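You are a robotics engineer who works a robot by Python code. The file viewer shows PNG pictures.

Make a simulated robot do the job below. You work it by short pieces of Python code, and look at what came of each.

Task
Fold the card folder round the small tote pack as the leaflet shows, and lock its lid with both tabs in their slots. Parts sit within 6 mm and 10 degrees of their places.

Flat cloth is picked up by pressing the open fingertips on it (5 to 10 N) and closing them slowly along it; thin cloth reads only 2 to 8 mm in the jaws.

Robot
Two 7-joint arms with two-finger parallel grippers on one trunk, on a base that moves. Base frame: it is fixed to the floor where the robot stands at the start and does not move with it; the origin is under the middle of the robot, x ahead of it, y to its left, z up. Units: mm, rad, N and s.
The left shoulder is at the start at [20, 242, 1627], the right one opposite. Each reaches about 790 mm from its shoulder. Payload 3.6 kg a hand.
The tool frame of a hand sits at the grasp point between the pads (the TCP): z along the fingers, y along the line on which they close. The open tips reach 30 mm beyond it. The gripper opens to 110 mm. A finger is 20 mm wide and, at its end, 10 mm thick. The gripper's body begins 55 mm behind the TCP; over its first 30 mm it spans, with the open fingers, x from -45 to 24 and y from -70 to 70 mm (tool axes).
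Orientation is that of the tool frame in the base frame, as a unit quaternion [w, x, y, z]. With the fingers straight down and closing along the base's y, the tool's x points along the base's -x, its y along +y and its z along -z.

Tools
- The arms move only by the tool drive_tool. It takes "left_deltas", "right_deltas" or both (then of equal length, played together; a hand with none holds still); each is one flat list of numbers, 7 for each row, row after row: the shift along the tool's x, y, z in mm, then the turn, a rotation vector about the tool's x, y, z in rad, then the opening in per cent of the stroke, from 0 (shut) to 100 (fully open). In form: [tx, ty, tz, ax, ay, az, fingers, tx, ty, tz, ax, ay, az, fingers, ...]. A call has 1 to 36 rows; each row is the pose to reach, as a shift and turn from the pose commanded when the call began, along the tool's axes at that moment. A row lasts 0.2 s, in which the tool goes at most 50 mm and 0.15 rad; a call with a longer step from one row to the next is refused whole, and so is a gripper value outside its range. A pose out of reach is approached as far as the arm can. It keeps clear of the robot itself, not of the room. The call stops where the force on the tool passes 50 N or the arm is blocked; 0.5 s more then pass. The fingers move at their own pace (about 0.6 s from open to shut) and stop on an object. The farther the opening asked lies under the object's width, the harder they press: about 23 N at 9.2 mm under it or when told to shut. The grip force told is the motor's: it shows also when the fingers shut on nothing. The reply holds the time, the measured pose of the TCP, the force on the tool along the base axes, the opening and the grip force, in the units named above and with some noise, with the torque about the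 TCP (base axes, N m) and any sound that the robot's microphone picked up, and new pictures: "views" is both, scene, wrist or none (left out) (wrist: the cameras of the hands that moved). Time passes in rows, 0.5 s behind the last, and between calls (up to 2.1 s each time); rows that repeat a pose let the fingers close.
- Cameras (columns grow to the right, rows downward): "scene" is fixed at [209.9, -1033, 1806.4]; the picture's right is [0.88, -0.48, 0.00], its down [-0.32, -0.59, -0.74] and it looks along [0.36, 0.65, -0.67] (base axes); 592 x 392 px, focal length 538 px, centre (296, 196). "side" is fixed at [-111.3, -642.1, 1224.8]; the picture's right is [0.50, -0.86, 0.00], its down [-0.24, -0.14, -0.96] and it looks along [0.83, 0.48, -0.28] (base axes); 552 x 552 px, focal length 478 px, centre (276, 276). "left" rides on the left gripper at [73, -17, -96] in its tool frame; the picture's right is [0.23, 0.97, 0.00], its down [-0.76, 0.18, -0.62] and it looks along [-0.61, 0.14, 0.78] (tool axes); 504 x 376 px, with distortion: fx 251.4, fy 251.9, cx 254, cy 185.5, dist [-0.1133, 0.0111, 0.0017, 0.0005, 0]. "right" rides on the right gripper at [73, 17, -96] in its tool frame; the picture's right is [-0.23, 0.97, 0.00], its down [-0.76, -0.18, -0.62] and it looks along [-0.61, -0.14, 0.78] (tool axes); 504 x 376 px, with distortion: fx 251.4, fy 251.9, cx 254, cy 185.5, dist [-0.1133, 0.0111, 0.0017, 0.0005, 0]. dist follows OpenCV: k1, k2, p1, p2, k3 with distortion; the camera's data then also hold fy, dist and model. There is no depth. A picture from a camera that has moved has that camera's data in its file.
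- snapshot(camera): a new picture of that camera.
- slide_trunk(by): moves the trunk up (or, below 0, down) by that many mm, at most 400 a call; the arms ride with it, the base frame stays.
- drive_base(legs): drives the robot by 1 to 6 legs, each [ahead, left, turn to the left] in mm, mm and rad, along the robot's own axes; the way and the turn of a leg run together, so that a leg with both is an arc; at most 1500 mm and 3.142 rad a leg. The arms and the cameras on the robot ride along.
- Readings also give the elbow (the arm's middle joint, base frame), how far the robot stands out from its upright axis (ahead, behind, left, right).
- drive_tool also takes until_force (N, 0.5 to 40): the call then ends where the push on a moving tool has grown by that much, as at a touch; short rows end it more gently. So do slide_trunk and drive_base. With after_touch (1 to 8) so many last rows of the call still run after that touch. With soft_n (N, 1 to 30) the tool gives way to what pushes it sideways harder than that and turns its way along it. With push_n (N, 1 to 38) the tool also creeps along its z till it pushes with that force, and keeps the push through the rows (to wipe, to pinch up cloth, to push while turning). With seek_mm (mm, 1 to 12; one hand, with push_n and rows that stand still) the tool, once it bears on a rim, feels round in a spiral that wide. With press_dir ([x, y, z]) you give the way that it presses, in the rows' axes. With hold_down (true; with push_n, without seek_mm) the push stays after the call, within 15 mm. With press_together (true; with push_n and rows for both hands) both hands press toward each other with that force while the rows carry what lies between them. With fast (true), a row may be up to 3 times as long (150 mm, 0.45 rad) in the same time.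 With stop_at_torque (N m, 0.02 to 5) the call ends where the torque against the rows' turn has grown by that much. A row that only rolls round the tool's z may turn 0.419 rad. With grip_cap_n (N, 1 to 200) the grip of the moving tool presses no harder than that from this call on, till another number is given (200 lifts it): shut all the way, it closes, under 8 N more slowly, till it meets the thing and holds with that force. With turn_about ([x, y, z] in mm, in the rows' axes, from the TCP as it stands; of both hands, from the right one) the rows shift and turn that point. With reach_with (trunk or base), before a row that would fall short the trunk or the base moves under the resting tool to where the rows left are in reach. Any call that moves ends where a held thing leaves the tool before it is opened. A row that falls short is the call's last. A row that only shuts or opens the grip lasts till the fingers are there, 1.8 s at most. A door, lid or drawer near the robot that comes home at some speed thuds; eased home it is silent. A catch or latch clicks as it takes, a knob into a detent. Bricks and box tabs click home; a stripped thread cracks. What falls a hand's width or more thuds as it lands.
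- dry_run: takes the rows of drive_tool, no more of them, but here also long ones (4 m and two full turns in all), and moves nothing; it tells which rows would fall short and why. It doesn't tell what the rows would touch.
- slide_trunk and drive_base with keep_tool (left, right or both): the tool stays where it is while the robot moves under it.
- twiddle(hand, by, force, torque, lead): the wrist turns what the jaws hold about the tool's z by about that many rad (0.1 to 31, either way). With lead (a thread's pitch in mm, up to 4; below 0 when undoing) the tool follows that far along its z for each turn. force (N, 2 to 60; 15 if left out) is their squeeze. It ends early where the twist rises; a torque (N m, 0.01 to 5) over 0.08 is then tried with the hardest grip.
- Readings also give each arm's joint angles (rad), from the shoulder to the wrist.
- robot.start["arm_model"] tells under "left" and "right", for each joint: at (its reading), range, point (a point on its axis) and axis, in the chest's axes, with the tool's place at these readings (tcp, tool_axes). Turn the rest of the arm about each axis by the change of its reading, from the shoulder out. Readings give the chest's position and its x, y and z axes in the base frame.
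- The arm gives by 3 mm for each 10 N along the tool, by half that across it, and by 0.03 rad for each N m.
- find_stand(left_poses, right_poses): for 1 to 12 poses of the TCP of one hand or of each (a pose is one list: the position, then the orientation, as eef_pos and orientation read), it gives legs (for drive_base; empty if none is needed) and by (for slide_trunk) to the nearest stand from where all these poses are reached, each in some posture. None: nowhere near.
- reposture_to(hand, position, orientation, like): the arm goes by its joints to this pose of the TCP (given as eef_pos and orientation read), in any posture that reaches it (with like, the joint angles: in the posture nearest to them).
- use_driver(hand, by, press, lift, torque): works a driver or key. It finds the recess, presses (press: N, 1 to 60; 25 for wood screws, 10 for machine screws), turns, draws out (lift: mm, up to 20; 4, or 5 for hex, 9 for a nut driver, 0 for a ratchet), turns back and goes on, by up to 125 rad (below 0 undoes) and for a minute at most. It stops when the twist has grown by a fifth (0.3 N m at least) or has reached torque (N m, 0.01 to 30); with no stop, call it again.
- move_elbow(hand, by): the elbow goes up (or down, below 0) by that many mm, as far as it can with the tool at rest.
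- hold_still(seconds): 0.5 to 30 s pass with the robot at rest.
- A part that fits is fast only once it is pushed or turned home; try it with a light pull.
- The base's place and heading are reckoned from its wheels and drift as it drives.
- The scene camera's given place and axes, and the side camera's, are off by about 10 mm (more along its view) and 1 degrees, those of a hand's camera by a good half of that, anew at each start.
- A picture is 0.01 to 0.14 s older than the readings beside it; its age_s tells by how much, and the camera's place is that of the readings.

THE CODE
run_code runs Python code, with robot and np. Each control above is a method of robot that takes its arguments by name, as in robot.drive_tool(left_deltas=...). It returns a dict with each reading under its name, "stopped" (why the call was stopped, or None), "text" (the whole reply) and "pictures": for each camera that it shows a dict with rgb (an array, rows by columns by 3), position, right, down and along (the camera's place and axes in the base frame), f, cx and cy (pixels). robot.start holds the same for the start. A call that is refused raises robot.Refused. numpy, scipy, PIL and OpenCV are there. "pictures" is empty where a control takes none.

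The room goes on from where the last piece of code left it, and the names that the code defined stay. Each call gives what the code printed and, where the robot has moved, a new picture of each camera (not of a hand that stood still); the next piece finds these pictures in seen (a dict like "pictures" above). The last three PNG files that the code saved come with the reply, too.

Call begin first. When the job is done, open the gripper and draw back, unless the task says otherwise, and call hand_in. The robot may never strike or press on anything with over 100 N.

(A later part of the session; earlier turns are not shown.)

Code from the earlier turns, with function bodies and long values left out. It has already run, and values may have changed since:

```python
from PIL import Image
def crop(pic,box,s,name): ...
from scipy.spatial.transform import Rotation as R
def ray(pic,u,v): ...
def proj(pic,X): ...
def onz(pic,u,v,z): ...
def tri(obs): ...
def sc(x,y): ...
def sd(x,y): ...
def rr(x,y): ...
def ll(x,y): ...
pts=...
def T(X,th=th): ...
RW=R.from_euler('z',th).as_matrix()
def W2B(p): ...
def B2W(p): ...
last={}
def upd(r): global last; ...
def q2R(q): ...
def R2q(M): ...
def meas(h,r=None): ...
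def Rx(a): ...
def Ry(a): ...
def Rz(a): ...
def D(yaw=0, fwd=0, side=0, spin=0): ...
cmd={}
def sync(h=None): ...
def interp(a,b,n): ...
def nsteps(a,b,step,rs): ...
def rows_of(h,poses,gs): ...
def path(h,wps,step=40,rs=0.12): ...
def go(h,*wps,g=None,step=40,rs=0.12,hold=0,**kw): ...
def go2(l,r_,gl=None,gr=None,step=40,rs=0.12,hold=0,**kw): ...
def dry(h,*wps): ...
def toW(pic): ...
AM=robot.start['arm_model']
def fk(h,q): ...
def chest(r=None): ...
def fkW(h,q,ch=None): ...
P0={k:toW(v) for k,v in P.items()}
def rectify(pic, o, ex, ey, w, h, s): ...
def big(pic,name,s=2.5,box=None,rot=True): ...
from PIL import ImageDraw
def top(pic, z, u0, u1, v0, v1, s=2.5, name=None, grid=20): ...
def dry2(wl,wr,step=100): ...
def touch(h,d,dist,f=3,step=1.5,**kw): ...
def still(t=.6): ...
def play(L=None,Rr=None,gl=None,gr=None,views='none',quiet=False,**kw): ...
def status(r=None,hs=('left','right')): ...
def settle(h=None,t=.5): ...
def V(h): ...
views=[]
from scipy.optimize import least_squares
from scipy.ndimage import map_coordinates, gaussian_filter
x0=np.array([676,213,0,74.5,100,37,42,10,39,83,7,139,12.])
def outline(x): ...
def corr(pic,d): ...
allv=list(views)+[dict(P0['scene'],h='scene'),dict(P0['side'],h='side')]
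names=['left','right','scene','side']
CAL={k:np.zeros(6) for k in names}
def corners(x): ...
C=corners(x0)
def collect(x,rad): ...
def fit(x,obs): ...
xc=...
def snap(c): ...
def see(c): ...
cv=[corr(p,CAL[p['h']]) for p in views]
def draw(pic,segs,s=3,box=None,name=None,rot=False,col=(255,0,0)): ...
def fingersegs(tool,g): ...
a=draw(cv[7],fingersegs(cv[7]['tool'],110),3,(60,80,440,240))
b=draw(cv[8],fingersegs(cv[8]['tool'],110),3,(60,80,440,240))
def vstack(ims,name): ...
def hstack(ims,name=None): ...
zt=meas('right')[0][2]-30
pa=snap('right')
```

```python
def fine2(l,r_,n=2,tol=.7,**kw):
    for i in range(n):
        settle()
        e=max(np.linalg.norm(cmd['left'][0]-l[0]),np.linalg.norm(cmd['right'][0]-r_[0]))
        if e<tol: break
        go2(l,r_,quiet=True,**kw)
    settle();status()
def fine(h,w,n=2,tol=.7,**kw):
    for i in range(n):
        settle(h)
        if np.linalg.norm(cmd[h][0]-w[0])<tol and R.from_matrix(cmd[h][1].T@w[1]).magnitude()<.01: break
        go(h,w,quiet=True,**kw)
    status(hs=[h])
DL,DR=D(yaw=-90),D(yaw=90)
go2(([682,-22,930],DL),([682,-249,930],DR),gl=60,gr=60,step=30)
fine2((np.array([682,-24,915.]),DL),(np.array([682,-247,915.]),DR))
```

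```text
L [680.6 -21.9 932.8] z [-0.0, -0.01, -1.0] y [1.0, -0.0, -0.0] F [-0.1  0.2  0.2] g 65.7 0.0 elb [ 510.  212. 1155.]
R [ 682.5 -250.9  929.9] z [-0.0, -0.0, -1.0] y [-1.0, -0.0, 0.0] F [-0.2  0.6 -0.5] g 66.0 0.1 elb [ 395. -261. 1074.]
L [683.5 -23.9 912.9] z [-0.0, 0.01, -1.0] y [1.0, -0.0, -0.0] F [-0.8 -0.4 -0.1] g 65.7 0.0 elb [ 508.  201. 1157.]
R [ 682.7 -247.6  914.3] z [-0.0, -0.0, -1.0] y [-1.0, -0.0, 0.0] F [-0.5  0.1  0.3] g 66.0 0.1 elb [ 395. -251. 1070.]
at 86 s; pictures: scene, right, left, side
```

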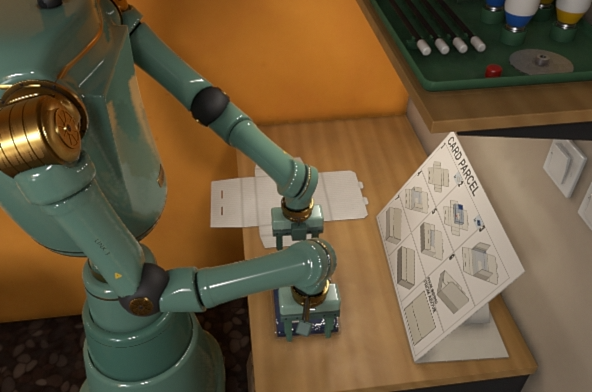

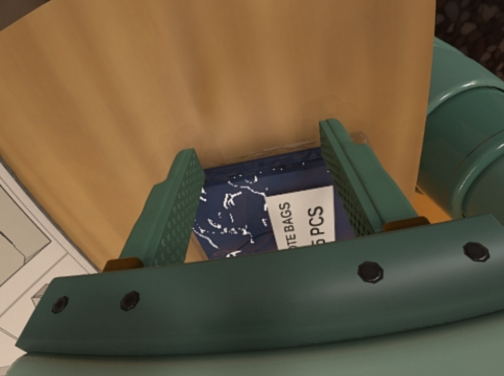

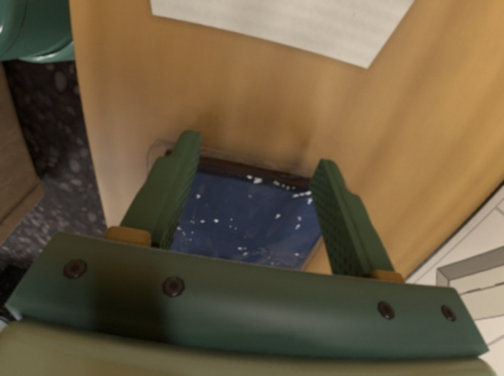

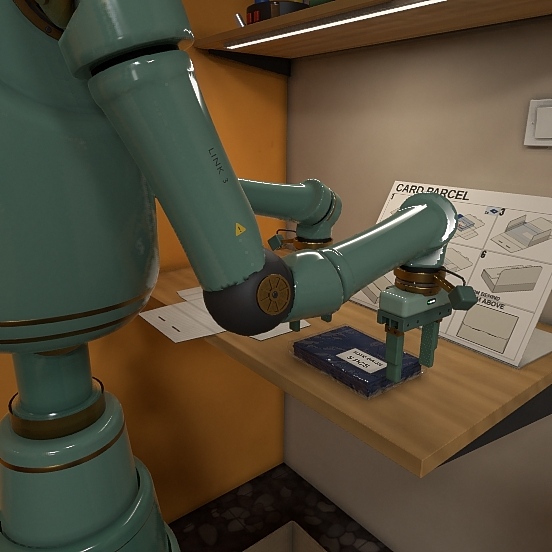

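```python
go2(([682,-24,886],DL),([682,-247,886],DR),step=8,until_force=6)
go2(([682,-31,886],DL),([682,-240,886],DR),step=3,until_force=6)
def mid_about():
    pr,Mr=cmd['right'];return [float(x) for x in Mr.T@((cmd['left'][0]-pr)/2)]
r=play([cmd['left']]*10,[cmd['right']]*10,push_n=12,press_together=True,turn_about=mid_about())
print(r['text'])
```

```text
L [680.1 -24.4 887.4] z [0.0, -0.0, -1.0] y [1.0, 0.01, 0.0] F [-0.8 -0.1  0. ] g 65.7 0.0 elb [ 506.  198. 1150.]
R [ 683.1 -246.6  886.5] z [0.01, -0.0, -1.0] y [-1.0, 0.01, -0.01] F [-0.3  0.1  0.4] g 66.0 0.0 elb [ 390. -235. 1066.]
L [680.7 -31.3 887.1] z [0.0, -0.0, -1.0] y [1.0, 0.01, 0.0] F [-0.7  0.4 -0.2] g 65.8 0.1 elb [ 505.  186. 1150.]
R [ 683.4 -241.2  886.5] z [0.01, -0.0, -1.0] y [-1.0, 0.01, -0.01] F [-0.1 -0.6  0. ] g 66.0 0.0 elb [ 391. -229. 1069.]
L [680.9 -32.1 886.3] z [0.0, 0.01, -1.0] y [1.0, -0.0, 0.0] F [ 0.6 11.9  4.6] g 66.2 1.1 elb [ 506.  188. 1152.]
R [ 683.1 -241.1  886.6] z [0.01, -0.01, -1.0] y [-1.0, 0.0, -0.01] F [  1.2 -11.   -0.2] g 65.9 0.0 elb [ 392. -223. 1066.]
t: 90.6
left_eef_pos: [614.2, -295.6, 886.3]
left_orientation: [-0.001, 0.835, 0.551, 0.004]
left_wrist_force: [5.2, 10.7, 4.6]
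left_mean force: [3.47, 10.97, 4.28]
left_wrist_torque: [0.14, 0.06, -0.27]
left_grip_width: 66.2
left_finger_force: 1.1
left_joint angles: [0.798, -0.23, -1.147, 0.794, 1.101, -1.663, -0.124]
left_elbow: [539.0, -24.9, 1151.7]
right_eef_pos: [534.6, -488.8, 886.6]
right_orientation: [-0.002, -0.551, 0.835, -0.006]
right_wrist_force: [-3.2, -10.6, -0.2]
right_mean force: [-3.74, -10.11, 0.48]
right_wrist_torque: [-0.07, 0.04, 0.15]
right_grip_width: 65.9
right_finger_force: 0.0
right_joint angles: [0.284, 0.068, 0.031, 1.457, 2.475, 2.098, 0.813]
right_elbow: [273.7, -358.7, 1065.6]
left joints allow a turn about the tool's z of: [2.793, -1.571]
right joints allow a turn about the tool's z of: [1.047, -4.014]
trunk travel left (down, up): [-475.0, 288.0]
robot x, y, heading: [252.7, -61.6, -0.41]
stands out: [486.0, 325.0, 306.0, 378.0]
chest position: [262.5, -69.1, 1361.4]
chest axes: [[0.9175, -0.3961, -0.0366], [0.3963, 0.9181, 0.0], [0.0336, -0.0145, 0.9993]]
at 91 s; pictures: scene, right, left, side
```

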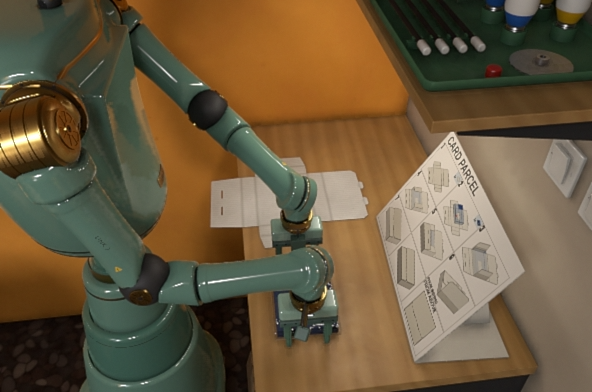

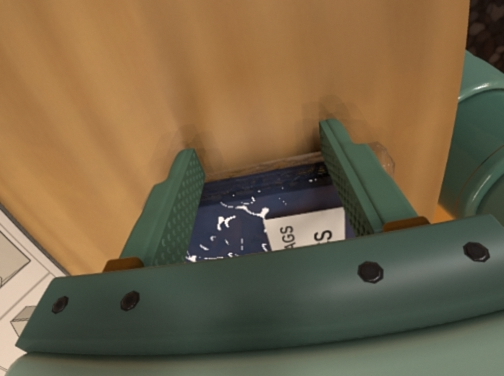

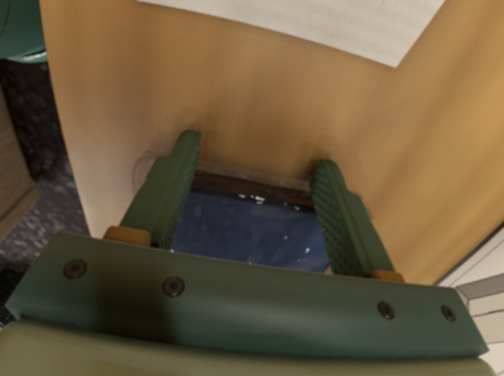

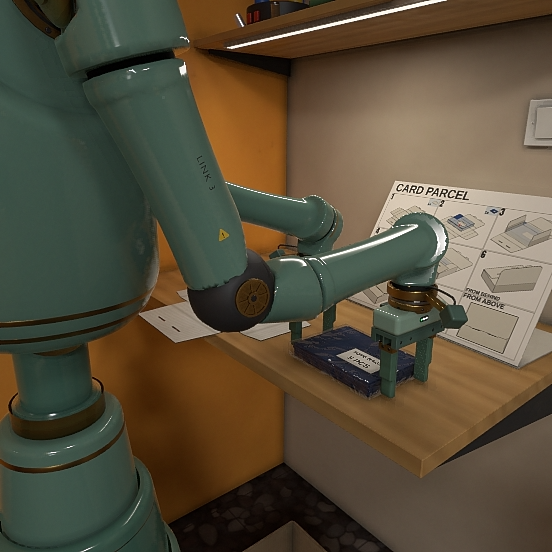

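```python
def carry(d,step=8,hold=1,f=12,**kw):
    d=np.array(d,float)
    return go2(cmd['left'][0]+d,cmd['right'][0]+d,step=step,hold=hold,push_n=f,press_together=True,turn_about=mid_about(),**kw)
carry([0,0,25],4)
r=still()
```

```text
L [682.  -31.7 909.5] z [0.0, 0.01, -1.0] y [1.0, -0.0, 0.0] F [-0.5 10.7  0.3] g 66.2 0.4 elb [ 508.  193. 1151.]
R [ 681.6 -241.4  912.3] z [0.01, -0.01, -1.0] y [-1.0, 0.0, -0.01] F [  1.1 -11.7  -0.4] g 65.9 0.1 elb [ 393. -235. 1067.]
L [682.  -31.9 909.7] z [0.0, 0.01, -1.0] y [1.0, -0.0, 0.0] F [ 0.3 12.2 -0.9] g 66.2 1.1 elb [ 508.  193. 1151.]
R [ 681.6 -241.5  912.3] z [0.01, -0.01, -1.0] y [-1.0, 0.0, -0.01] F [  0.4 -11.4  -0.5] g 65.9 0.0 elb [ 393. -235. 1067.]
at 93 s; pictures: scene, right, left, side
```

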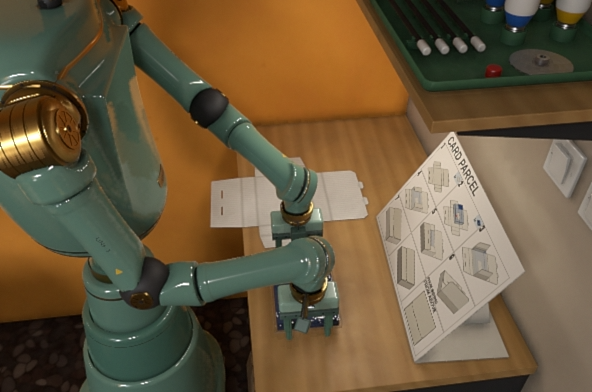

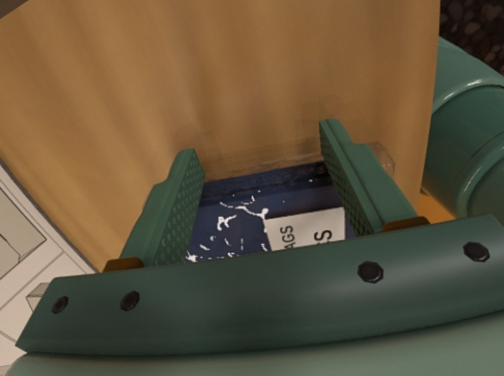

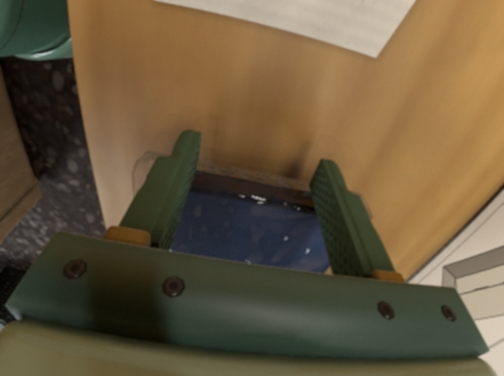

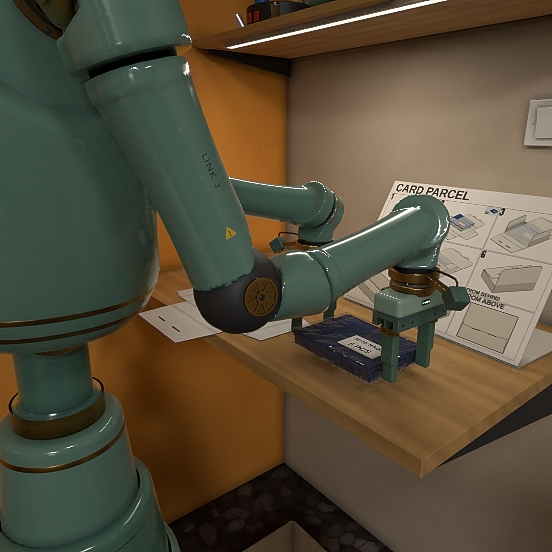

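```python
carry([-5,190,0],12)
dry2([(cmd['left'][0]+[-5,157,0],None),(cmd['left'][0]+[-5,157,-22],None)],[(cmd['right'][0]+[-5,157,0],None),(cmd['right'][0]+[-5,157,-22],None)],step=20)
```

```text
L [677.3  79.  910.4] z [0.0, -0.0, -1.0] y [1.0, -0.0, 0.0] F [ 1.  -0.3 -0.1] g 66.0 0.1 elb [ 489.  301. 1123.]
R [678.2 -91.4 913.1] z [0.01, -0.01, -1.0] y [-1.0, 0.01, -0.01] F [-0.5  0.1 -0.5] g 66.0 0.0 elb [ 392. -146. 1070.]
STOPPED stopped in row 13 (right hand): the arm was blocked (upper arm on the robot
  > the right upper arm leant on something, up to 48 N
  > hardest press of base, trunk or arm so far: 47 N
  > stops so far: 1
10 every row is in reach
at 96 s; hardest press of base, trunk or arm so far: 47 N; pictures: scene, right, left, side
```

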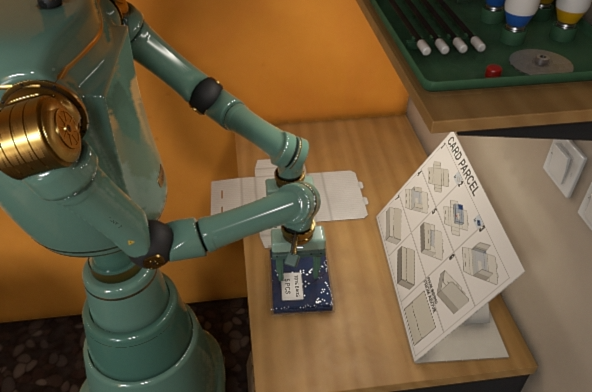

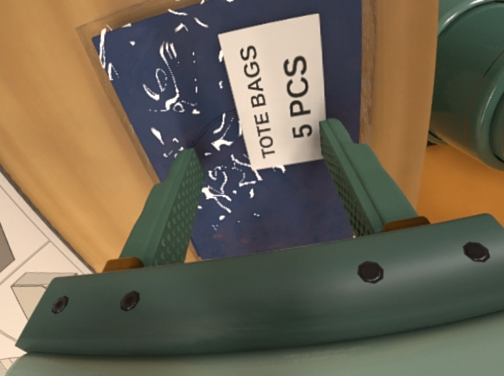

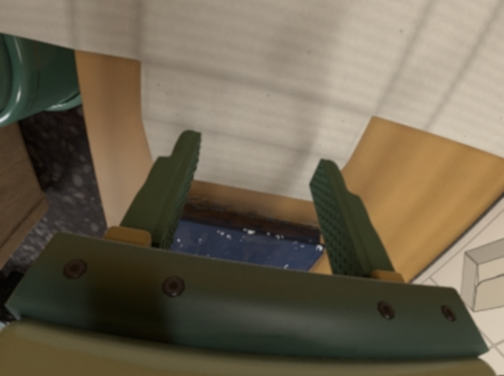

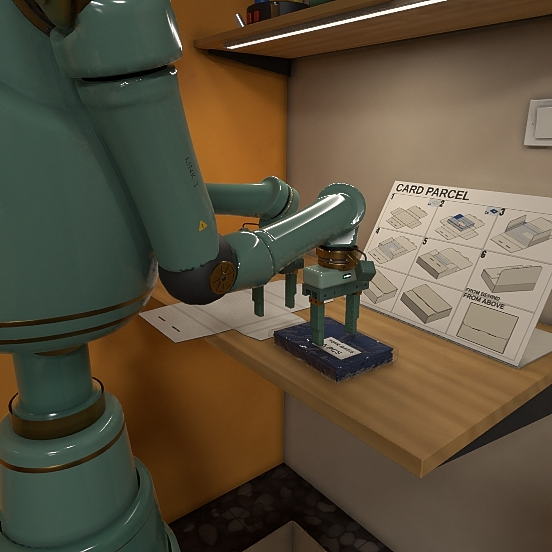

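```python
settle()
go2(([677,79,950],DL),([678,-190,965],DR),step=20)
r=upd(robot.move_elbow(hand='right',by=50));status();sync()
pa=snap('right');pl=snap('left');ps=snap('scene')
hstack([top(pa,877,590,780,-200,50,2.7,grid=10),top(ps,877,590,780,-200,50,2.7,grid=10)],'a.png')
top(pl,877,590,780,-200,130,2.7,'b.png',grid=10)
```

```text
L [675.6  80.7 950.4] z [0.0, -0.0, -1.0] y [1.0, 0.0, 0.0] F [ 0.6  0.1 -0.1] g 66.0 0.1 elb [ 499.  310. 1130.]
R [ 678.5 -190.2  960.9] z [0.0, 0.01, -1.0] y [-1.0, -0.0, -0.0] F [-0.  -0.2  0.4] g 66.0 0.1 elb [ 403. -230. 1069.]
  > the right upper arm leant on something, up to 34 N
  > hardest press of base, trunk or arm so far: 47 N
  > stops so far: 1
L [675.7  79.  950.8] z [0.0, -0.0, -1.0] y [1.0, 0.0, 0.0] F [-0.8 -0.9  0.9] g 66.0 0.0 elb [ 499.  310. 1130.]
R [ 677.5 -190.5  962.3] z [0.0, 0.0, -1.0] y [-1.0, -0.0, -0.0] F [0.5 0.2 0. ] g 66.0 0.0 elb [ 416. -313. 1098.]
at 100 s; hardest press of base, trunk or arm so far: 47 N; pictures: scene, right, left, side, a.png, b.png
```

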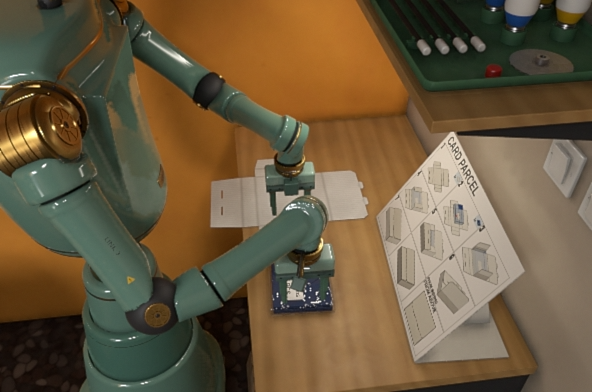

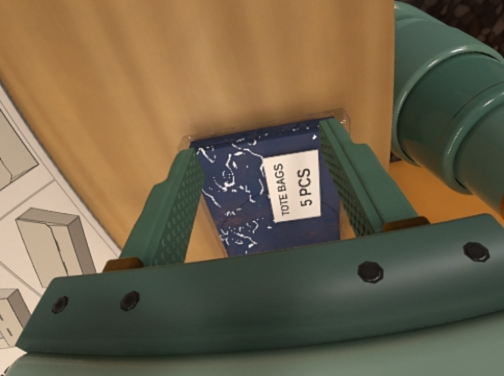

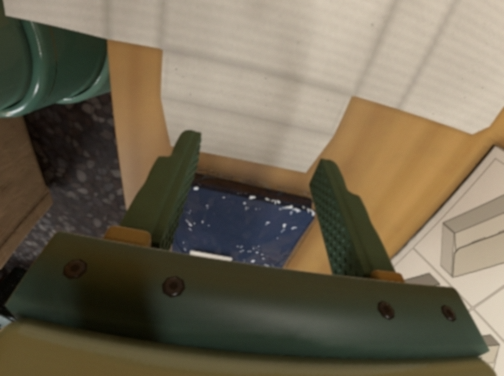

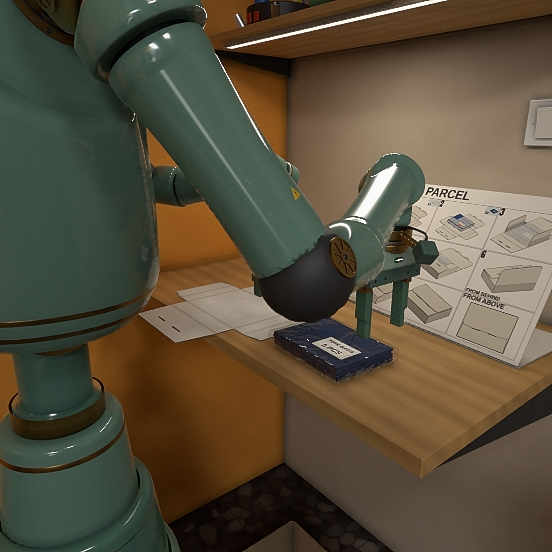

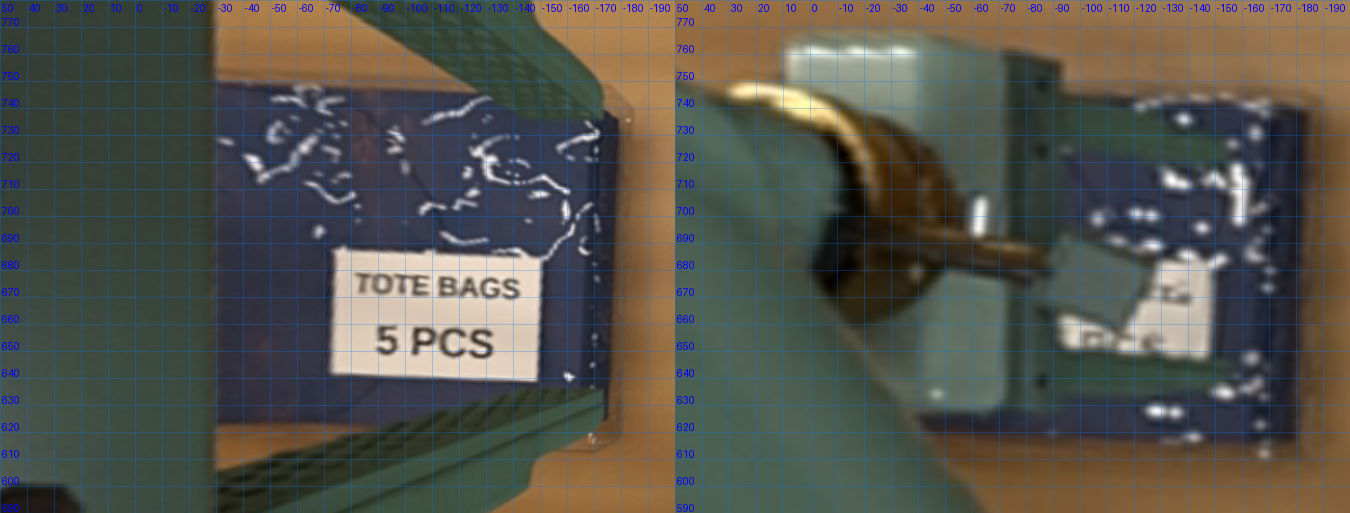

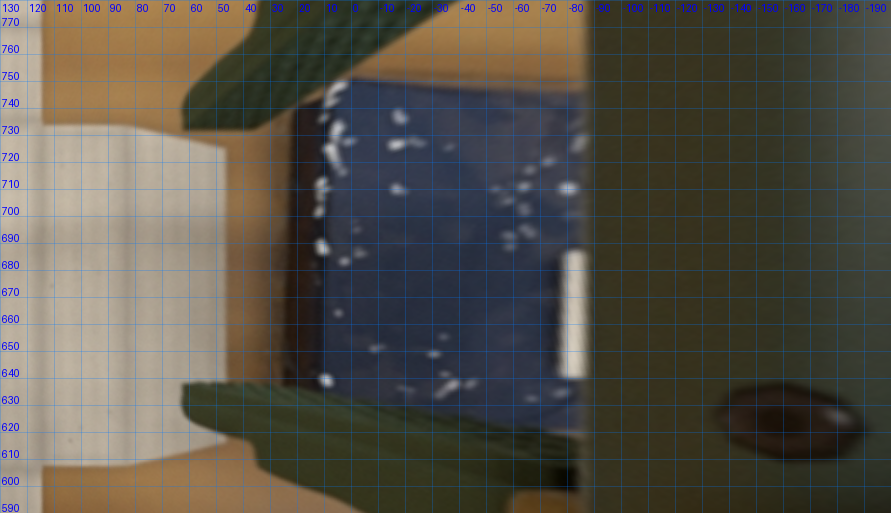

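```python
def clear():
    c,C=chest();b=B2W(list(last['robot x, y, heading'][:2])+[0])
    for h in('left','right'):
        e=B2W(last[h+'_elbow'])-c;print(h,'elbow rel',e.round(),'dist',round(float(np.hypot(e[0],e[1]))),end=' | ')
    print('base',b[:2].round(),'wall gap',round(567-b[1]-last['stands out'][2]))
pc=np.array([682.7,-79,0]);ax=Rz(-2)@np.array([0,1.,0])
DL2,DR2=D(yaw=-92),D(yaw=88)
def ends(d,z): return (pc+ax*d+[0,0,z],DL2),(pc-ax*d+[0,0,z],DR2)
go2(*ends(114,915),step=15);clear()
r=upd(robot.move_elbow(hand='right',by=45));sync();clear()
fine2(*ends(114,912));clear()
go2(*ends(113,888),step=6,until_force=6);clear()
```

```text
L [689.2  35.8 916.3] z [-0.0, 0.0, -1.0] y [1.0, -0.04, -0.0] F [ 0.1  0.5 -1. ] g 66.0 0.0 elb [ 507.  259. 1132.]
R [ 680.4 -192.5  914.1] z [0.0, 0.0, -1.0] y [-1.0, 0.04, -0.0] F [-0.2 -0.8 -0.1] g 66.0 0.0 elb [ 401. -271. 1074.]
  > hardest press of base, trunk or arm so far: 47 N
  > stops so far: 1
left elbow rel [ 238.  219. -229.] dist 323 | right elbow rel [ 132. -312. -287.] dist 339 | base [257.  42.] wall gap 219
left elbow rel [ 237.  220. -230.] dist 323 | right elbow rel [ 143. -333. -274.] dist 363 | base [257.  42.] wall gap 219
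  > hardest press of base, trunk or arm so far: 47 N
  > stops so far: 1
  > hardest press of base, trunk or arm so far: 47 N
  > stops so far: 1
L [686.9  35.5 913.2] z [-0.0, 0.0, -1.0] y [1.0, -0.03, -0.0] F [-0.1  0.5  0.7] g 66.0 0.0 elb [ 501.  256. 1134.]
R [ 679.  -192.8  912.4] z [0.0, -0.01, -1.0] y [-1.0, 0.03, -0.0] F [-0.3 -0.3  0.5] g 66.0 0.1 elb [ 404. -286. 1084.]
left elbow rel [ 232.  216. -228.] dist 317 | right elbow rel [ 135. -326. -278.] dist 353 | base [257.  42.] wall gap 219
L [686.5  33.4 886. ] z [0.01, 0.0, -1.0] y [1.0, -0.04, 0.01] F [ 0.6  0.2 -0.9] g 66.0 0.1 elb [ 501.  249. 1131.]
R [ 677.8 -191.   888.5] z [0.0, 0.0, -1.0] y [-1.0, 0.03, -0.0] F [ 1.2 -0.9 -0.1] g 66.0 0.0 elb [ 393. -250. 1067.]
  > hardest press of base, trunk or arm so far: 47 N
  > stops so far: 1
left elbow rel [ 232.  209. -231.] dist 313 | right elbow rel [ 124. -290. -294.] dist 315 | base [257.  42.] wall gap 221
at 106 s; hardest press of base, trunk or arm so far: 47 N; pictures: scene, right, left, side
```

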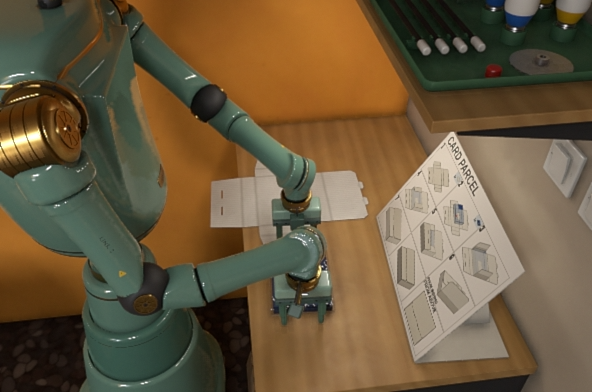

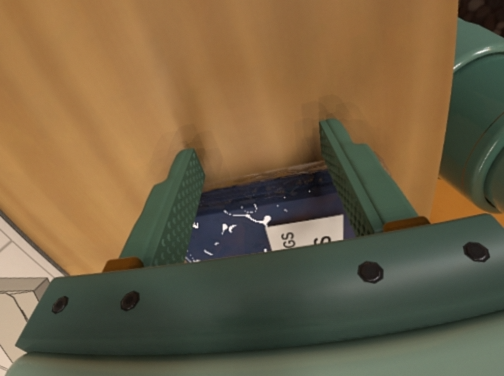

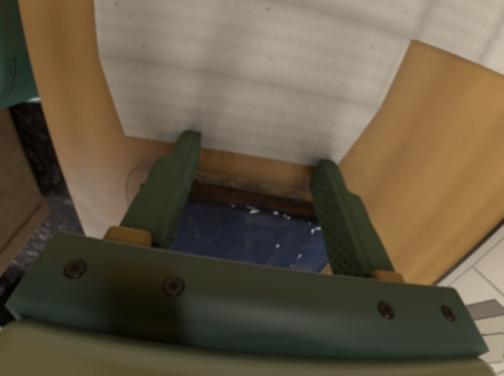

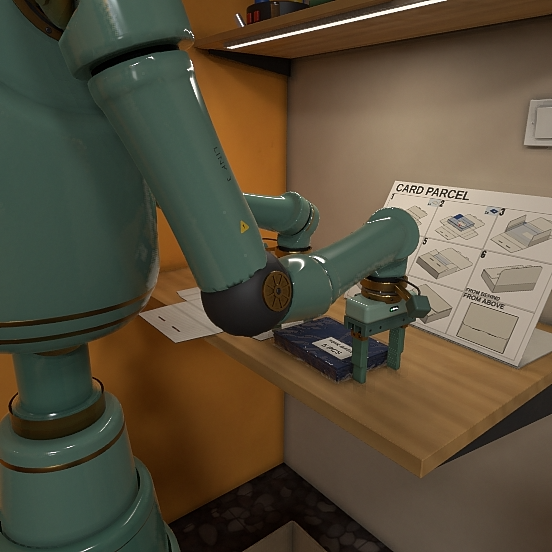

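```python
def ik(h,p,M,q0,ch=None,elb=None,we=0.0):
    lo,hi=np.array(AM[h]['range']).T
    def f(q):
        a,B,pts=fkW(h,q,ch)
        e=[(a-p)/100,R.from_matrix(M.T@B).as_rotvec()*2]
        e.append(np.array([we*(pts[3][1]-elb)/100]) if elb is not None else 1e-3*(q-q0))
        return np.concatenate(e)
    s=least_squares(f,np.clip(q0,lo+.01,hi-.01),bounds=(lo,hi),max_nfev=60)
    return s.x,float(np.linalg.norm(s.fun[:6]))
np.set_printoptions(precision=2)
rng=np.random.default_rng(0)
for h,ev in(('right',-280),('left',280)):
    p,M=meas(h);print(h,'now',last[h+'_joint angles']);sol=[]
    for i in range(14):
        q0=np.array(last[h+'_joint angles']);q0[4:]=rng.uniform(-2.6,2.6,3)
        q,e=ik(h,p,M,q0,elb=ev,we=.2)
        if e<.01 and not any(np.abs(q-s).max()<.2 for s in sol): sol.append(q);print('  ',q,fkW(h,q)[2][3].round())
np.set_printoptions(precision=1)
```

```text
right now [0.297, 0.175, -0.25, 1.487, 2.663, 2.093, 1.117]
   [ 0.34  0.29 -0.4   1.48  1.06 -2.03 -0.51] [ 402. -280. 1080.]
   [ 0.34  0.29 -0.4   1.48  2.84  2.03  1.27] [ 402. -280. 1080.]
left now [0.738, -0.014, -1.105, 1.063, 1.15, -1.756, -0.145]
at 106 s; hardest press of base, trunk or arm so far: 47 N; pictures: none, as the robot has not moved
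```

```python
go2(([686,40,940],DL2),([678,-200,940],DR2),step=15,quiet=True)
go2(([630,200,990],D(fwd=25,yaw=-20)),([610,-230,1000],D(fwd=25,yaw=20)),step=30);clear()
np.set_printoptions(precision=2)
ALT={}
for h,ev in(('right',-250),('left',255)):
    p,M=meas(h);print(h,'now',last[h+'_joint angles']);sol=[]
    for i in range(14):
        q0=np.array(last[h+'_joint angles']);q0[4:]=rng.uniform(-2.6,2.6,3)
        q,e=ik(h,p,M,q0,elb=ev,we=.2)
        if e<.01 and not any(np.abs(q-s).max()<.2 for s in sol): sol.append(q);print('  ',q,fkW(h,q)[2][3].round())
    ALT[h]=sol
np.set_printoptions(precision=1)
```

```text
> hardest press of base, trunk or arm so far: 47 N
  > stops so far: 1
L [627.5 203.1 988.8] z [0.4, -0.15, -0.9] y [0.34, 0.94, -0.0] F [-0.6  0.6 -0.4] g 66.0 0.0 elb [ 361.  442. 1101.]
R [ 609.  -228.1 1000.4] z [0.4, 0.14, -0.9] y [-0.34, 0.94, 0.0] F [ 0.4 -0.5 -0.8] g 66.0 0.1 elb [ 281. -185. 1050.]
  > hardest press of base, trunk or arm so far: 47 N
  > stops so far: 1
left elbow rel [  92.  403. -260.] dist 413 | right elbow rel [  12. -224. -311.] dist 224 | base [257.  42.] wall gap 47
right now [-0.072, -0.079, 0.241, 2.241, 2.58, 2.176, 1.841]
   [-0.11  0.14  0.11  2.24  1.03 -2.08  0.4 ] [ 270. -250. 1051.]
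   [-0.11  0.14  0.11  2.24  2.76  2.08  2.14] [ 270. -250. 1051.]
left now [0.225, 0.6, -0.684, 2.168, 0.939, -1.784, 1.084]
   [-0.07 -0.07 -0.12  2.17  0.7  -2.02  0.43] [ 286.  255. 1048.]
   [-0.07 -0.07 -0.13  2.17  2.49  2.02  2.23] [ 286.  255. 1048.]
at 110 s; hardest press of base, trunk or arm so far: 47 N; pictures: scene, right, left, side
```

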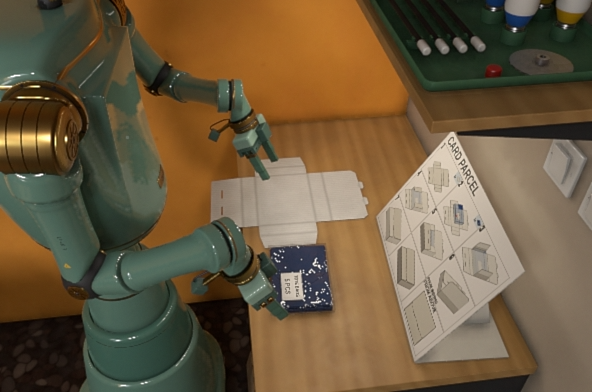

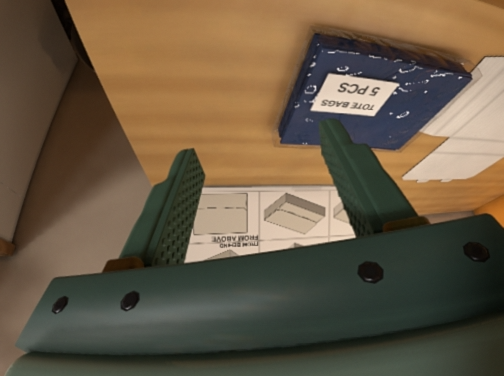

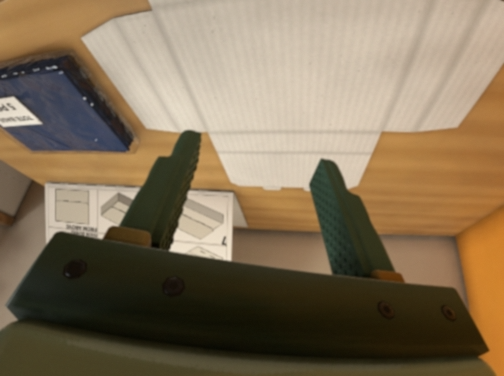

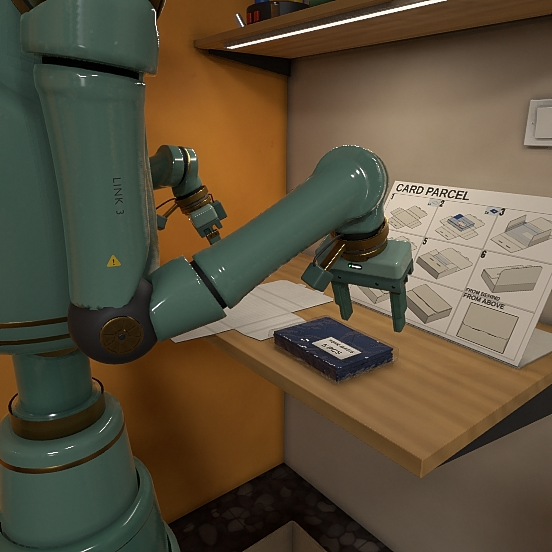

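```python
def jgo(h,q,check=True):
    q=np.array(q,float);q0=np.array(last[h+'_joint angles'])
    p,M,_=fkW(h,q)
    r=upd(robot.reposture_to(hand=h,position=[float(x) for x in W2B(p)],orientation=[float(x) for x in R2q(RW@M)],like=[float(x) for x in q]))
    sync(h);status(r,[h]);print('   q',r[h+'_joint angles']);return r
def jpath(h,qs):
    q0=np.array(last[h+'_joint angles'])
    for q in qs:
        for t in (.33,.66,1):
            p,M,pt=fkW(h,q0+(np.array(q)-q0)*t);print('  tcp',p.round(),'z',M[:,2].round(1),'elb',pt[3].round())
        q0=np.array(q)
qr=[[-0.11,0.14,0.11,2.1,2.1,0.7,1.4],[-0.11,0.14,0.11,2.1,1.6,-0.7,1.0],[-0.05,0.14,0.11,2.15,1.03,-2.0,0.4]]
ql=[[-0.07,-0.03,-0.12,2.1,1.2,-0.7,1.1],[-0.07,-0.03,-0.12,2.1,1.9,0.7,1.7],[-0.03,-0.05,-0.13,2.12,2.45,2.0,2.23]]
jpath('right',qr);print();jpath('left',ql)
```

```text
tcp [ 644. -322. 1015.] z [ 0.6 -0.3 -0.8] elb [ 278. -207. 1047.]
  tcp [ 678. -373. 1075.] z [ 0.7 -0.6 -0.4] elb [ 274. -228. 1048.]
  tcp [ 710. -361. 1143.] z [ 0.9 -0.5  0. ] elb [ 270. -250. 1051.]
  tcp [ 722. -306. 1196.] z [ 0.9 -0.2  0.3] elb [ 270. -250. 1051.]
  tcp [ 721. -232. 1205.] z [0.9 0.2 0.4] elb [ 270. -250. 1051.]
  tcp [ 708. -166. 1163.] z [0.8 0.5 0.2] elb [ 270. -250. 1051.]
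  tcp [ 691. -141. 1105.] z [ 0.7  0.6 -0.2] elb [ 276. -250. 1051.]
  tcp [ 668. -162. 1040.] z [ 0.6  0.5 -0.6] elb [ 283. -250. 1051.]
  tcp [ 635. -225.  995.] z [ 0.4  0.2 -0.9] elb [ 289. -250. 1051.]

  tcp [ 642.  109. 1035.] z [ 0.4 -0.6 -0.7] elb [ 343.  386. 1070.]
  tcp [ 674.   80. 1106.] z [ 0.6 -0.8 -0.3] elb [ 316.  328. 1052.]
  tcp [ 712.  127. 1157.] z [ 0.8 -0.6  0.1] elb [ 286.  267. 1047.]
  tcp [ 725.  182. 1211.] z [ 0.9 -0.3  0.4] elb [ 286.  267. 1047.]
  tcp [ 734.  256. 1210.] z [0.9 0.1 0.4] elb [ 286.  267. 1047.]
  tcp [ 733.  312. 1153.] z [0.9 0.4 0.1] elb [ 286.  267. 1047.]
  tcp [ 719.  320. 1085.] z [ 0.8  0.4 -0.3] elb [ 290.  265. 1047.]
  tcp [ 690.  286. 1020.] z [ 0.7  0.3 -0.7] elb [ 294.  263. 1047.]
  tcp [642. 217. 984.] z [ 0.4 -0.1 -0.9] elb [ 298.  261. 1048.]
at 110 s; hardest press of base, trunk or arm so far: 47 N; pictures: none, as the robot has not moved
```

```python
for q in qr: jgo('right',q)
for q in ql: jgo('left',q)
clear()
```

```text
R [ 710.1 -361.4 1142.7] z [0.86, -0.51, 0.04] y [-0.38, -0.69, -0.61] F [-0.4  1.1 -0.1] g 66.0 0.1 elb [ 271. -252. 1053.]
   q [-0.11, 0.154, 0.103, 2.096, 2.096, 0.71, 1.408]
R [ 706.9 -164.6 1164.3] z [0.85, 0.51, 0.15] y [0.05, -0.36, 0.93] F [-0.1 -0.2 -0.1] g 66.0 0.3 elb [ 269. -250. 1053.]
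   q [-0.11, 0.148, 0.106, 2.101, 1.595, -0.691, 1.004]
R [ 635.  -224.1  995.7] z [0.42, 0.19, -0.89] y [-0.31, 0.95, 0.06] F [ 0.5 -0.7 -0.5] g 66.0 0.0 elb [ 288. -259. 1051.]
   q [-0.054, 0.183, 0.089, 2.152, 1.045, -1.983, 0.429]
L [ 710.9  126.7 1158. ] z [0.81, -0.58, 0.09] y [-0.09, -0.27, -0.96] F [-0.2  0.1  0.3] g 66.0 0.1 elb [ 286.  281. 1045.]
   q [-0.066, 0.016, -0.154, 2.101, 1.166, -0.649, 1.14]
L [ 732.5  311.4 1152.9] z [0.92, 0.39, 0.07] y [0.16, -0.53, 0.84] F [-0.4  0.4 -0.9] g 66.0 0.1 elb [ 283.  267. 1049.]
   q [-0.073, -0.03, -0.124, 2.1, 1.887, 0.702, 1.712]
L [640.4 216.3 984.9] z [0.41, -0.08, -0.91] y [0.34, 0.94, 0.07] F [0.6 0.2 0.3] g 66.0 0.1 elb [ 294.  258. 1049.]
   q [-0.033, -0.068, -0.12, 2.122, 2.442, 2.002, 2.211]
left elbow rel [  25.  219. -312.] dist 220 | right elbow rel [  22. -299. -308.] dist 300 | base [257.  42.] wall gap 226
at 123 s; hardest press of base, trunk or arm so far: 47 N; pictures: scene, right, left, side
```

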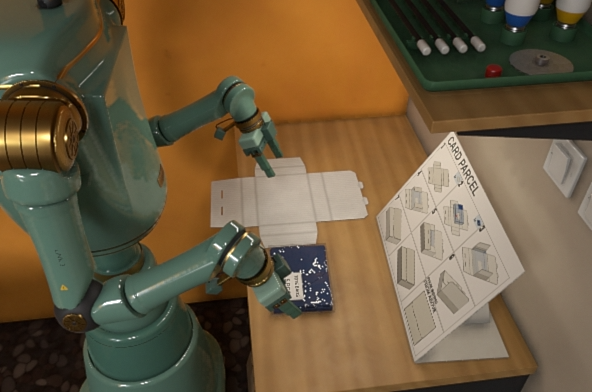

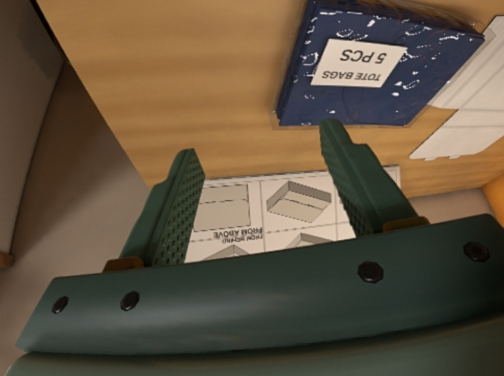

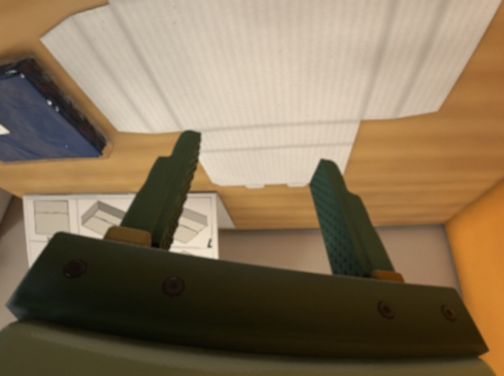

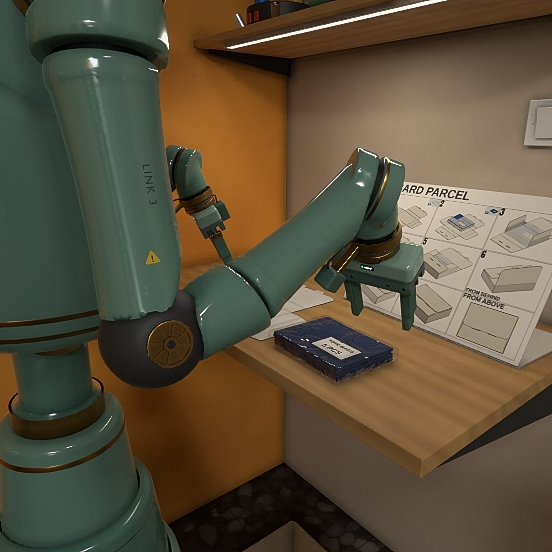

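```python
r=upd(robot.drive_base(legs=[[0,-62,0]]));sync()
_p=play
def play(*a,**k):
    import io,contextlib
    b=io.StringIO()
    with contextlib.redirect_stdout(b): r=_p(*a,**k)
    t=''.join(l+'\n' for l in b.getvalue().split('\n') if l and 'so far' not in l);print(t,end='');return r
go2(*ends(116,955),step=30);clear();settle()
pa=snap('right');pl=snap('left')
hstack([top(pa,877,590,780,-200,30,2.9,grid=10),top(pl,877,590,780,-130,100,2.9,grid=10)],'a.png')
```

```text
L [686.4  37.  956.4] z [0.0, 0.0, -1.0] y [1.0, -0.03, 0.0] F [-0.2 -0.5 -0.5] g 66.0 0.0 elb [ 452.  198. 1095.]
R [ 678.8 -193.9  954.7] z [-0.01, -0.0, -1.0] y [-1.0, 0.03, 0.01] F [-0.3  1.2 -0.6] g 66.0 0.0 elb [ 424. -315. 1085.]
left elbow rel [ 184.  221. -267.] dist 287 | right elbow rel [ 156. -292. -276.] dist 331 | base [256. -18.] wall gap 281
at 128 s; hardest press of base, trunk or arm so far: 47 N; pictures: scene, right, left, side, a.png
```

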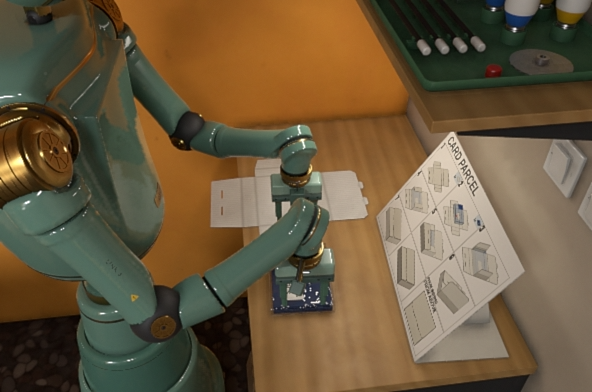

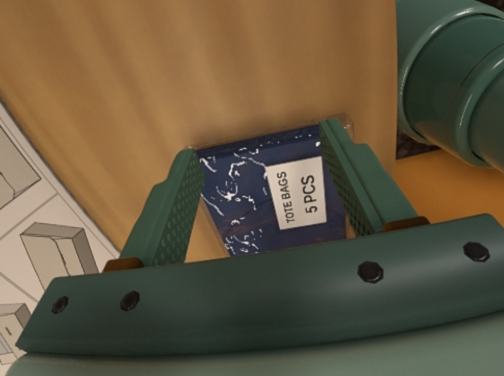

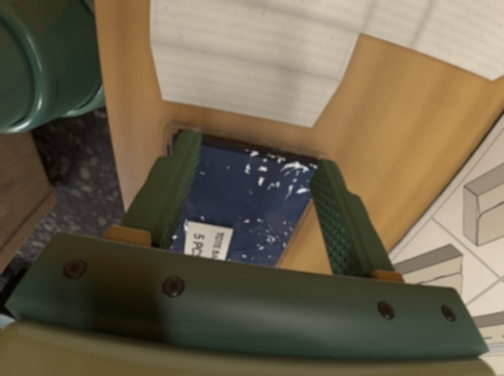

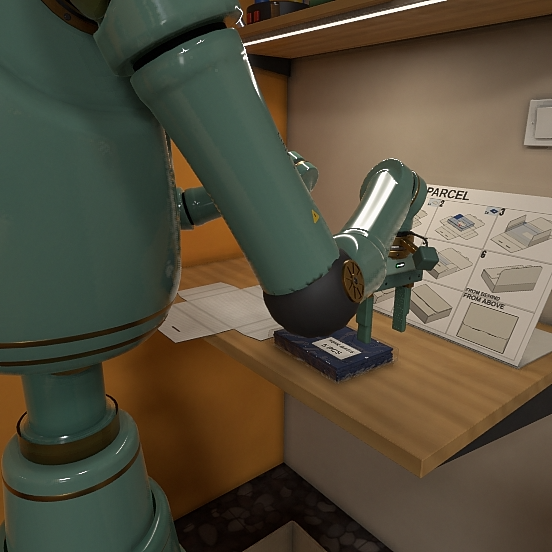

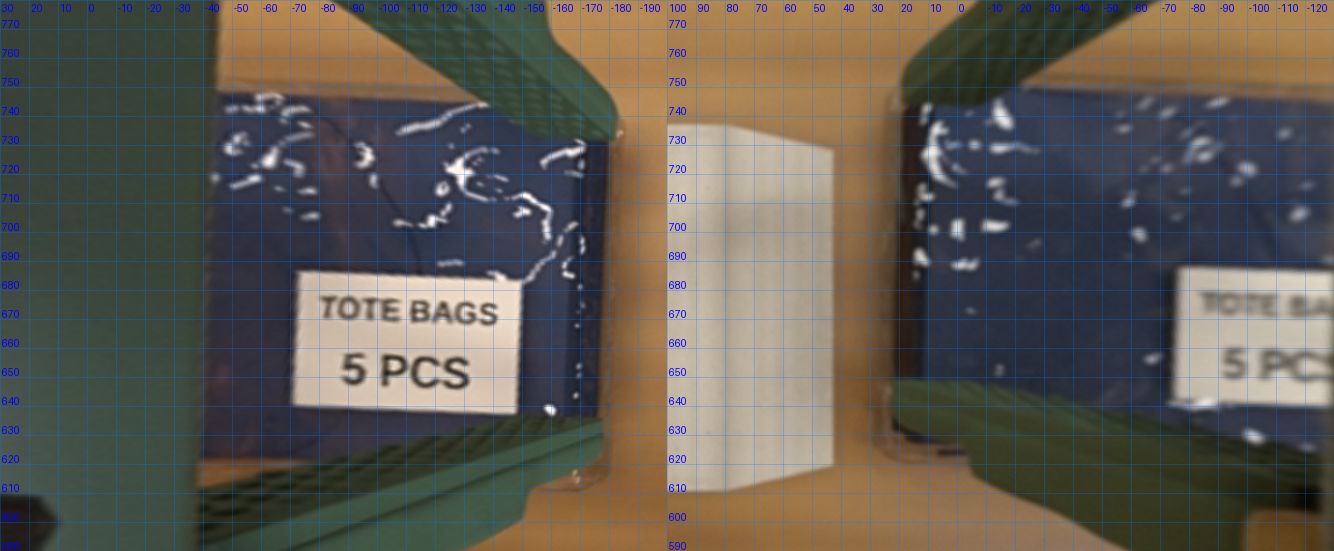

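```python
pc=np.array([682.5,-78,0])
go2(*ends(114,912),step=12,quiet=True)
fine2(*ends(114,912),n=1)
go2(*ends(113,888),step=6,until_force=6,quiet=True)
go2(*ends(107,888),step=3,until_force=6);clear()
r=play([cmd['left']]*10,[cmd['right']]*10,push_n=12,press_together=True,turn_about=mid_about())
if not r['stopped']:
    carry([0,0,22],4);clear()
```

```text
L [686.1  36.4 912.1] z [-0.0, 0.0, -1.0] y [1.0, -0.03, -0.0] F [-0.1 -0.5 -0.5] g 66.0 0.0 elb [ 431.  173. 1088.]
R [ 679.2 -193.6  911.5] z [0.0, 0.0, -1.0] y [-1.0, 0.04, -0.0] F [ 0.3 -0.7 -0.2] g 66.0 0.1 elb [ 419. -320. 1082.]
L [686.8  31.4 888.6] z [-0.0, 0.0, -1.0] y [1.0, -0.03, -0.0] F [0.4 0.7 0.5] g 66.0 0.0 elb [ 431.  163. 1085.]
R [ 678.3 -182.7  888.2] z [0.0, 0.0, -1.0] y [-1.0, 0.04, -0.0] F [-0.7 -0.3  0.2] g 66.0 0.1 elb [ 419. -313. 1082.]
left elbow rel [ 163.  186. -276.] dist 247 | right elbow rel [ 151. -290. -280.] dist 327 | base [256. -18.] wall gap 283
L [687.1  28.2 888.7] z [-0.0, 0.01, -1.0] y [1.0, -0.03, -0.0] F [-0.5 13.2  1.6] g 66.0 0.7 elb [ 430.  155. 1088.]
R [ 680.2 -181.5  888. ] z [-0.0, -0.02, -1.0] y [-1.0, 0.03, 0.0] F [ -0.2 -13.6   0.5] g 66.0 0.0 elb [ 424. -309. 1084.]
L [687.   27.  907.7] z [0.0, 0.01, -1.0] y [1.0, -0.04, 0.0] F [ 0.1 11.5  0.3] g 66.0 0.6 elb [ 434.  162. 1088.]
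R [ 679.6 -181.6  910.3] z [0.0, -0.02, -1.0] y [-1.0, 0.03, -0.0] F [  0.4 -10.9  -1. ] g 66.0 0.0 elb [ 424. -309. 1084.]
left elbow rel [ 165.  185. -274.] dist 248 | right elbow rel [ 156. -286. -278.] dist 326 | base [256. -18.] wall gap 283
at 137 s; hardest press of base, trunk or arm so far: 47 N; pictures: scene, right, left, side
```

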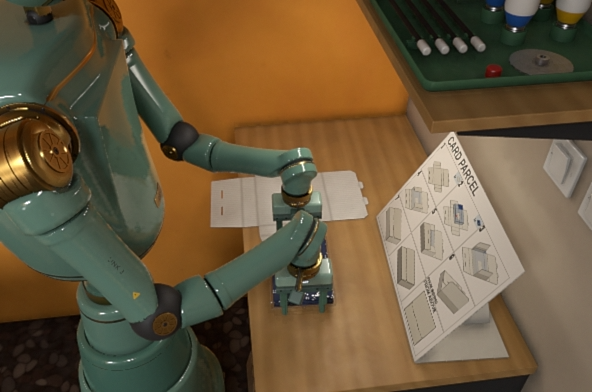

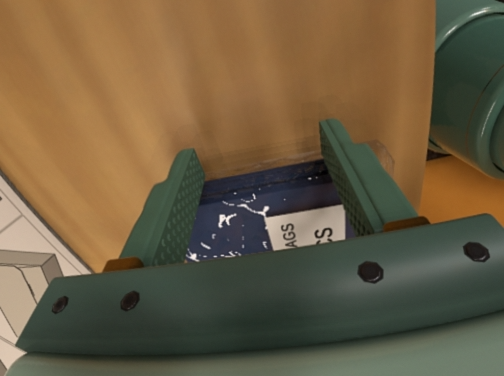

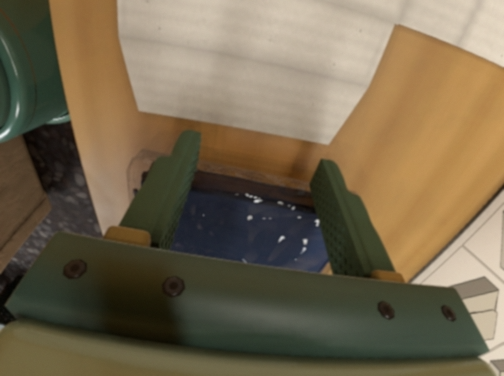

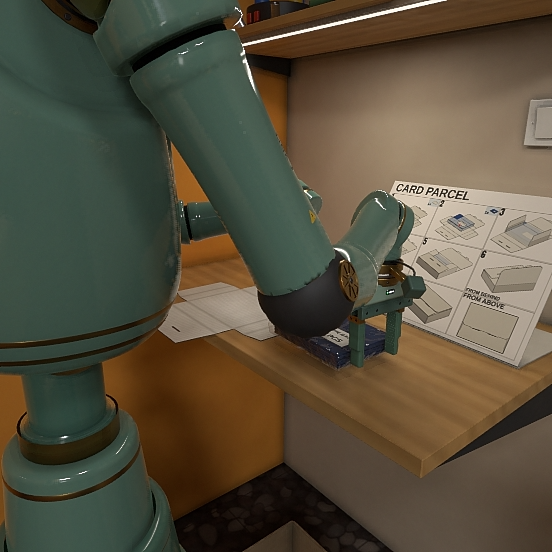

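```python
for i in range(2):
    r=carry([-6,45,0],9);clear()
    e=B2W(last['right_elbow'])-chest()[0]
    if r['stopped'] or np.hypot(e[0],e[1])<270: break
if not r['stopped']:
    r=upd(robot.drive_base(legs=[[0,197,0]]));sync();status();clear();print(r['robot x, y, heading'])
```

```text
L [681.1  73.7 909.5] z [0.0, 0.0, -1.0] y [1.0, -0.04, 0.0] F [-0.3  9.9 -0.3] g 66.0 0.8 elb [ 421.  196. 1075.]
R [ 672.3 -135.5  910.6] z [0.0, -0.02, -1.0] y [-1.0, 0.03, -0.0] F [-0.1 -9.3 -0.4] g 66.0 0.1 elb [ 424. -282. 1081.]
left elbow rel [ 153.  219. -287.] dist 267 | right elbow rel [ 156. -259. -281.] dist 303 | base [256. -18.] wall gap 284
L [675.3 118.  909. ] z [0.0, 0.01, -1.0] y [1.0, -0.04, 0.0] F [ 1.  10.2 -0.9] g 66.0 0.2 elb [ 408.  226. 1070.]
R [667.5 -90.5 911. ] z [0.0, -0.02, -1.0] y [-1.0, 0.03, -0.0] F [ -0.6 -11.1  -0.2] g 66.0 0.1 elb [ 431. -256. 1085.]
left elbow rel [ 140.  249. -291.] dist 285 | right elbow rel [ 163. -233. -276.] dist 284 | base [256. -18.] wall gap 277
L [677.3 309.2 908.7] z [0.0, 0.0, -1.0] y [1.0, -0.04, 0.0] F [ 1.  10.2 -0.3] g 66.0 1.2 elb [ 408.  413. 1070.]
R [667.7  99.9 910.3] z [0.0, -0.02, -1.0] y [-1.0, 0.04, -0.0] F [ -0.9 -11.   -1.4] g 66.0 0.0 elb [ 430.  -65. 1080.]
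left elbow rel [ 139.  243. -292.] dist 280 | right elbow rel [ 160. -235. -282.] dist 284 | base [257. 167.] wall gap 91
[301.2, 53.1, -0.409]
at 148 s; hardest press of base, trunk or arm so far: 47 N; pictures: scene, right, left, side
```

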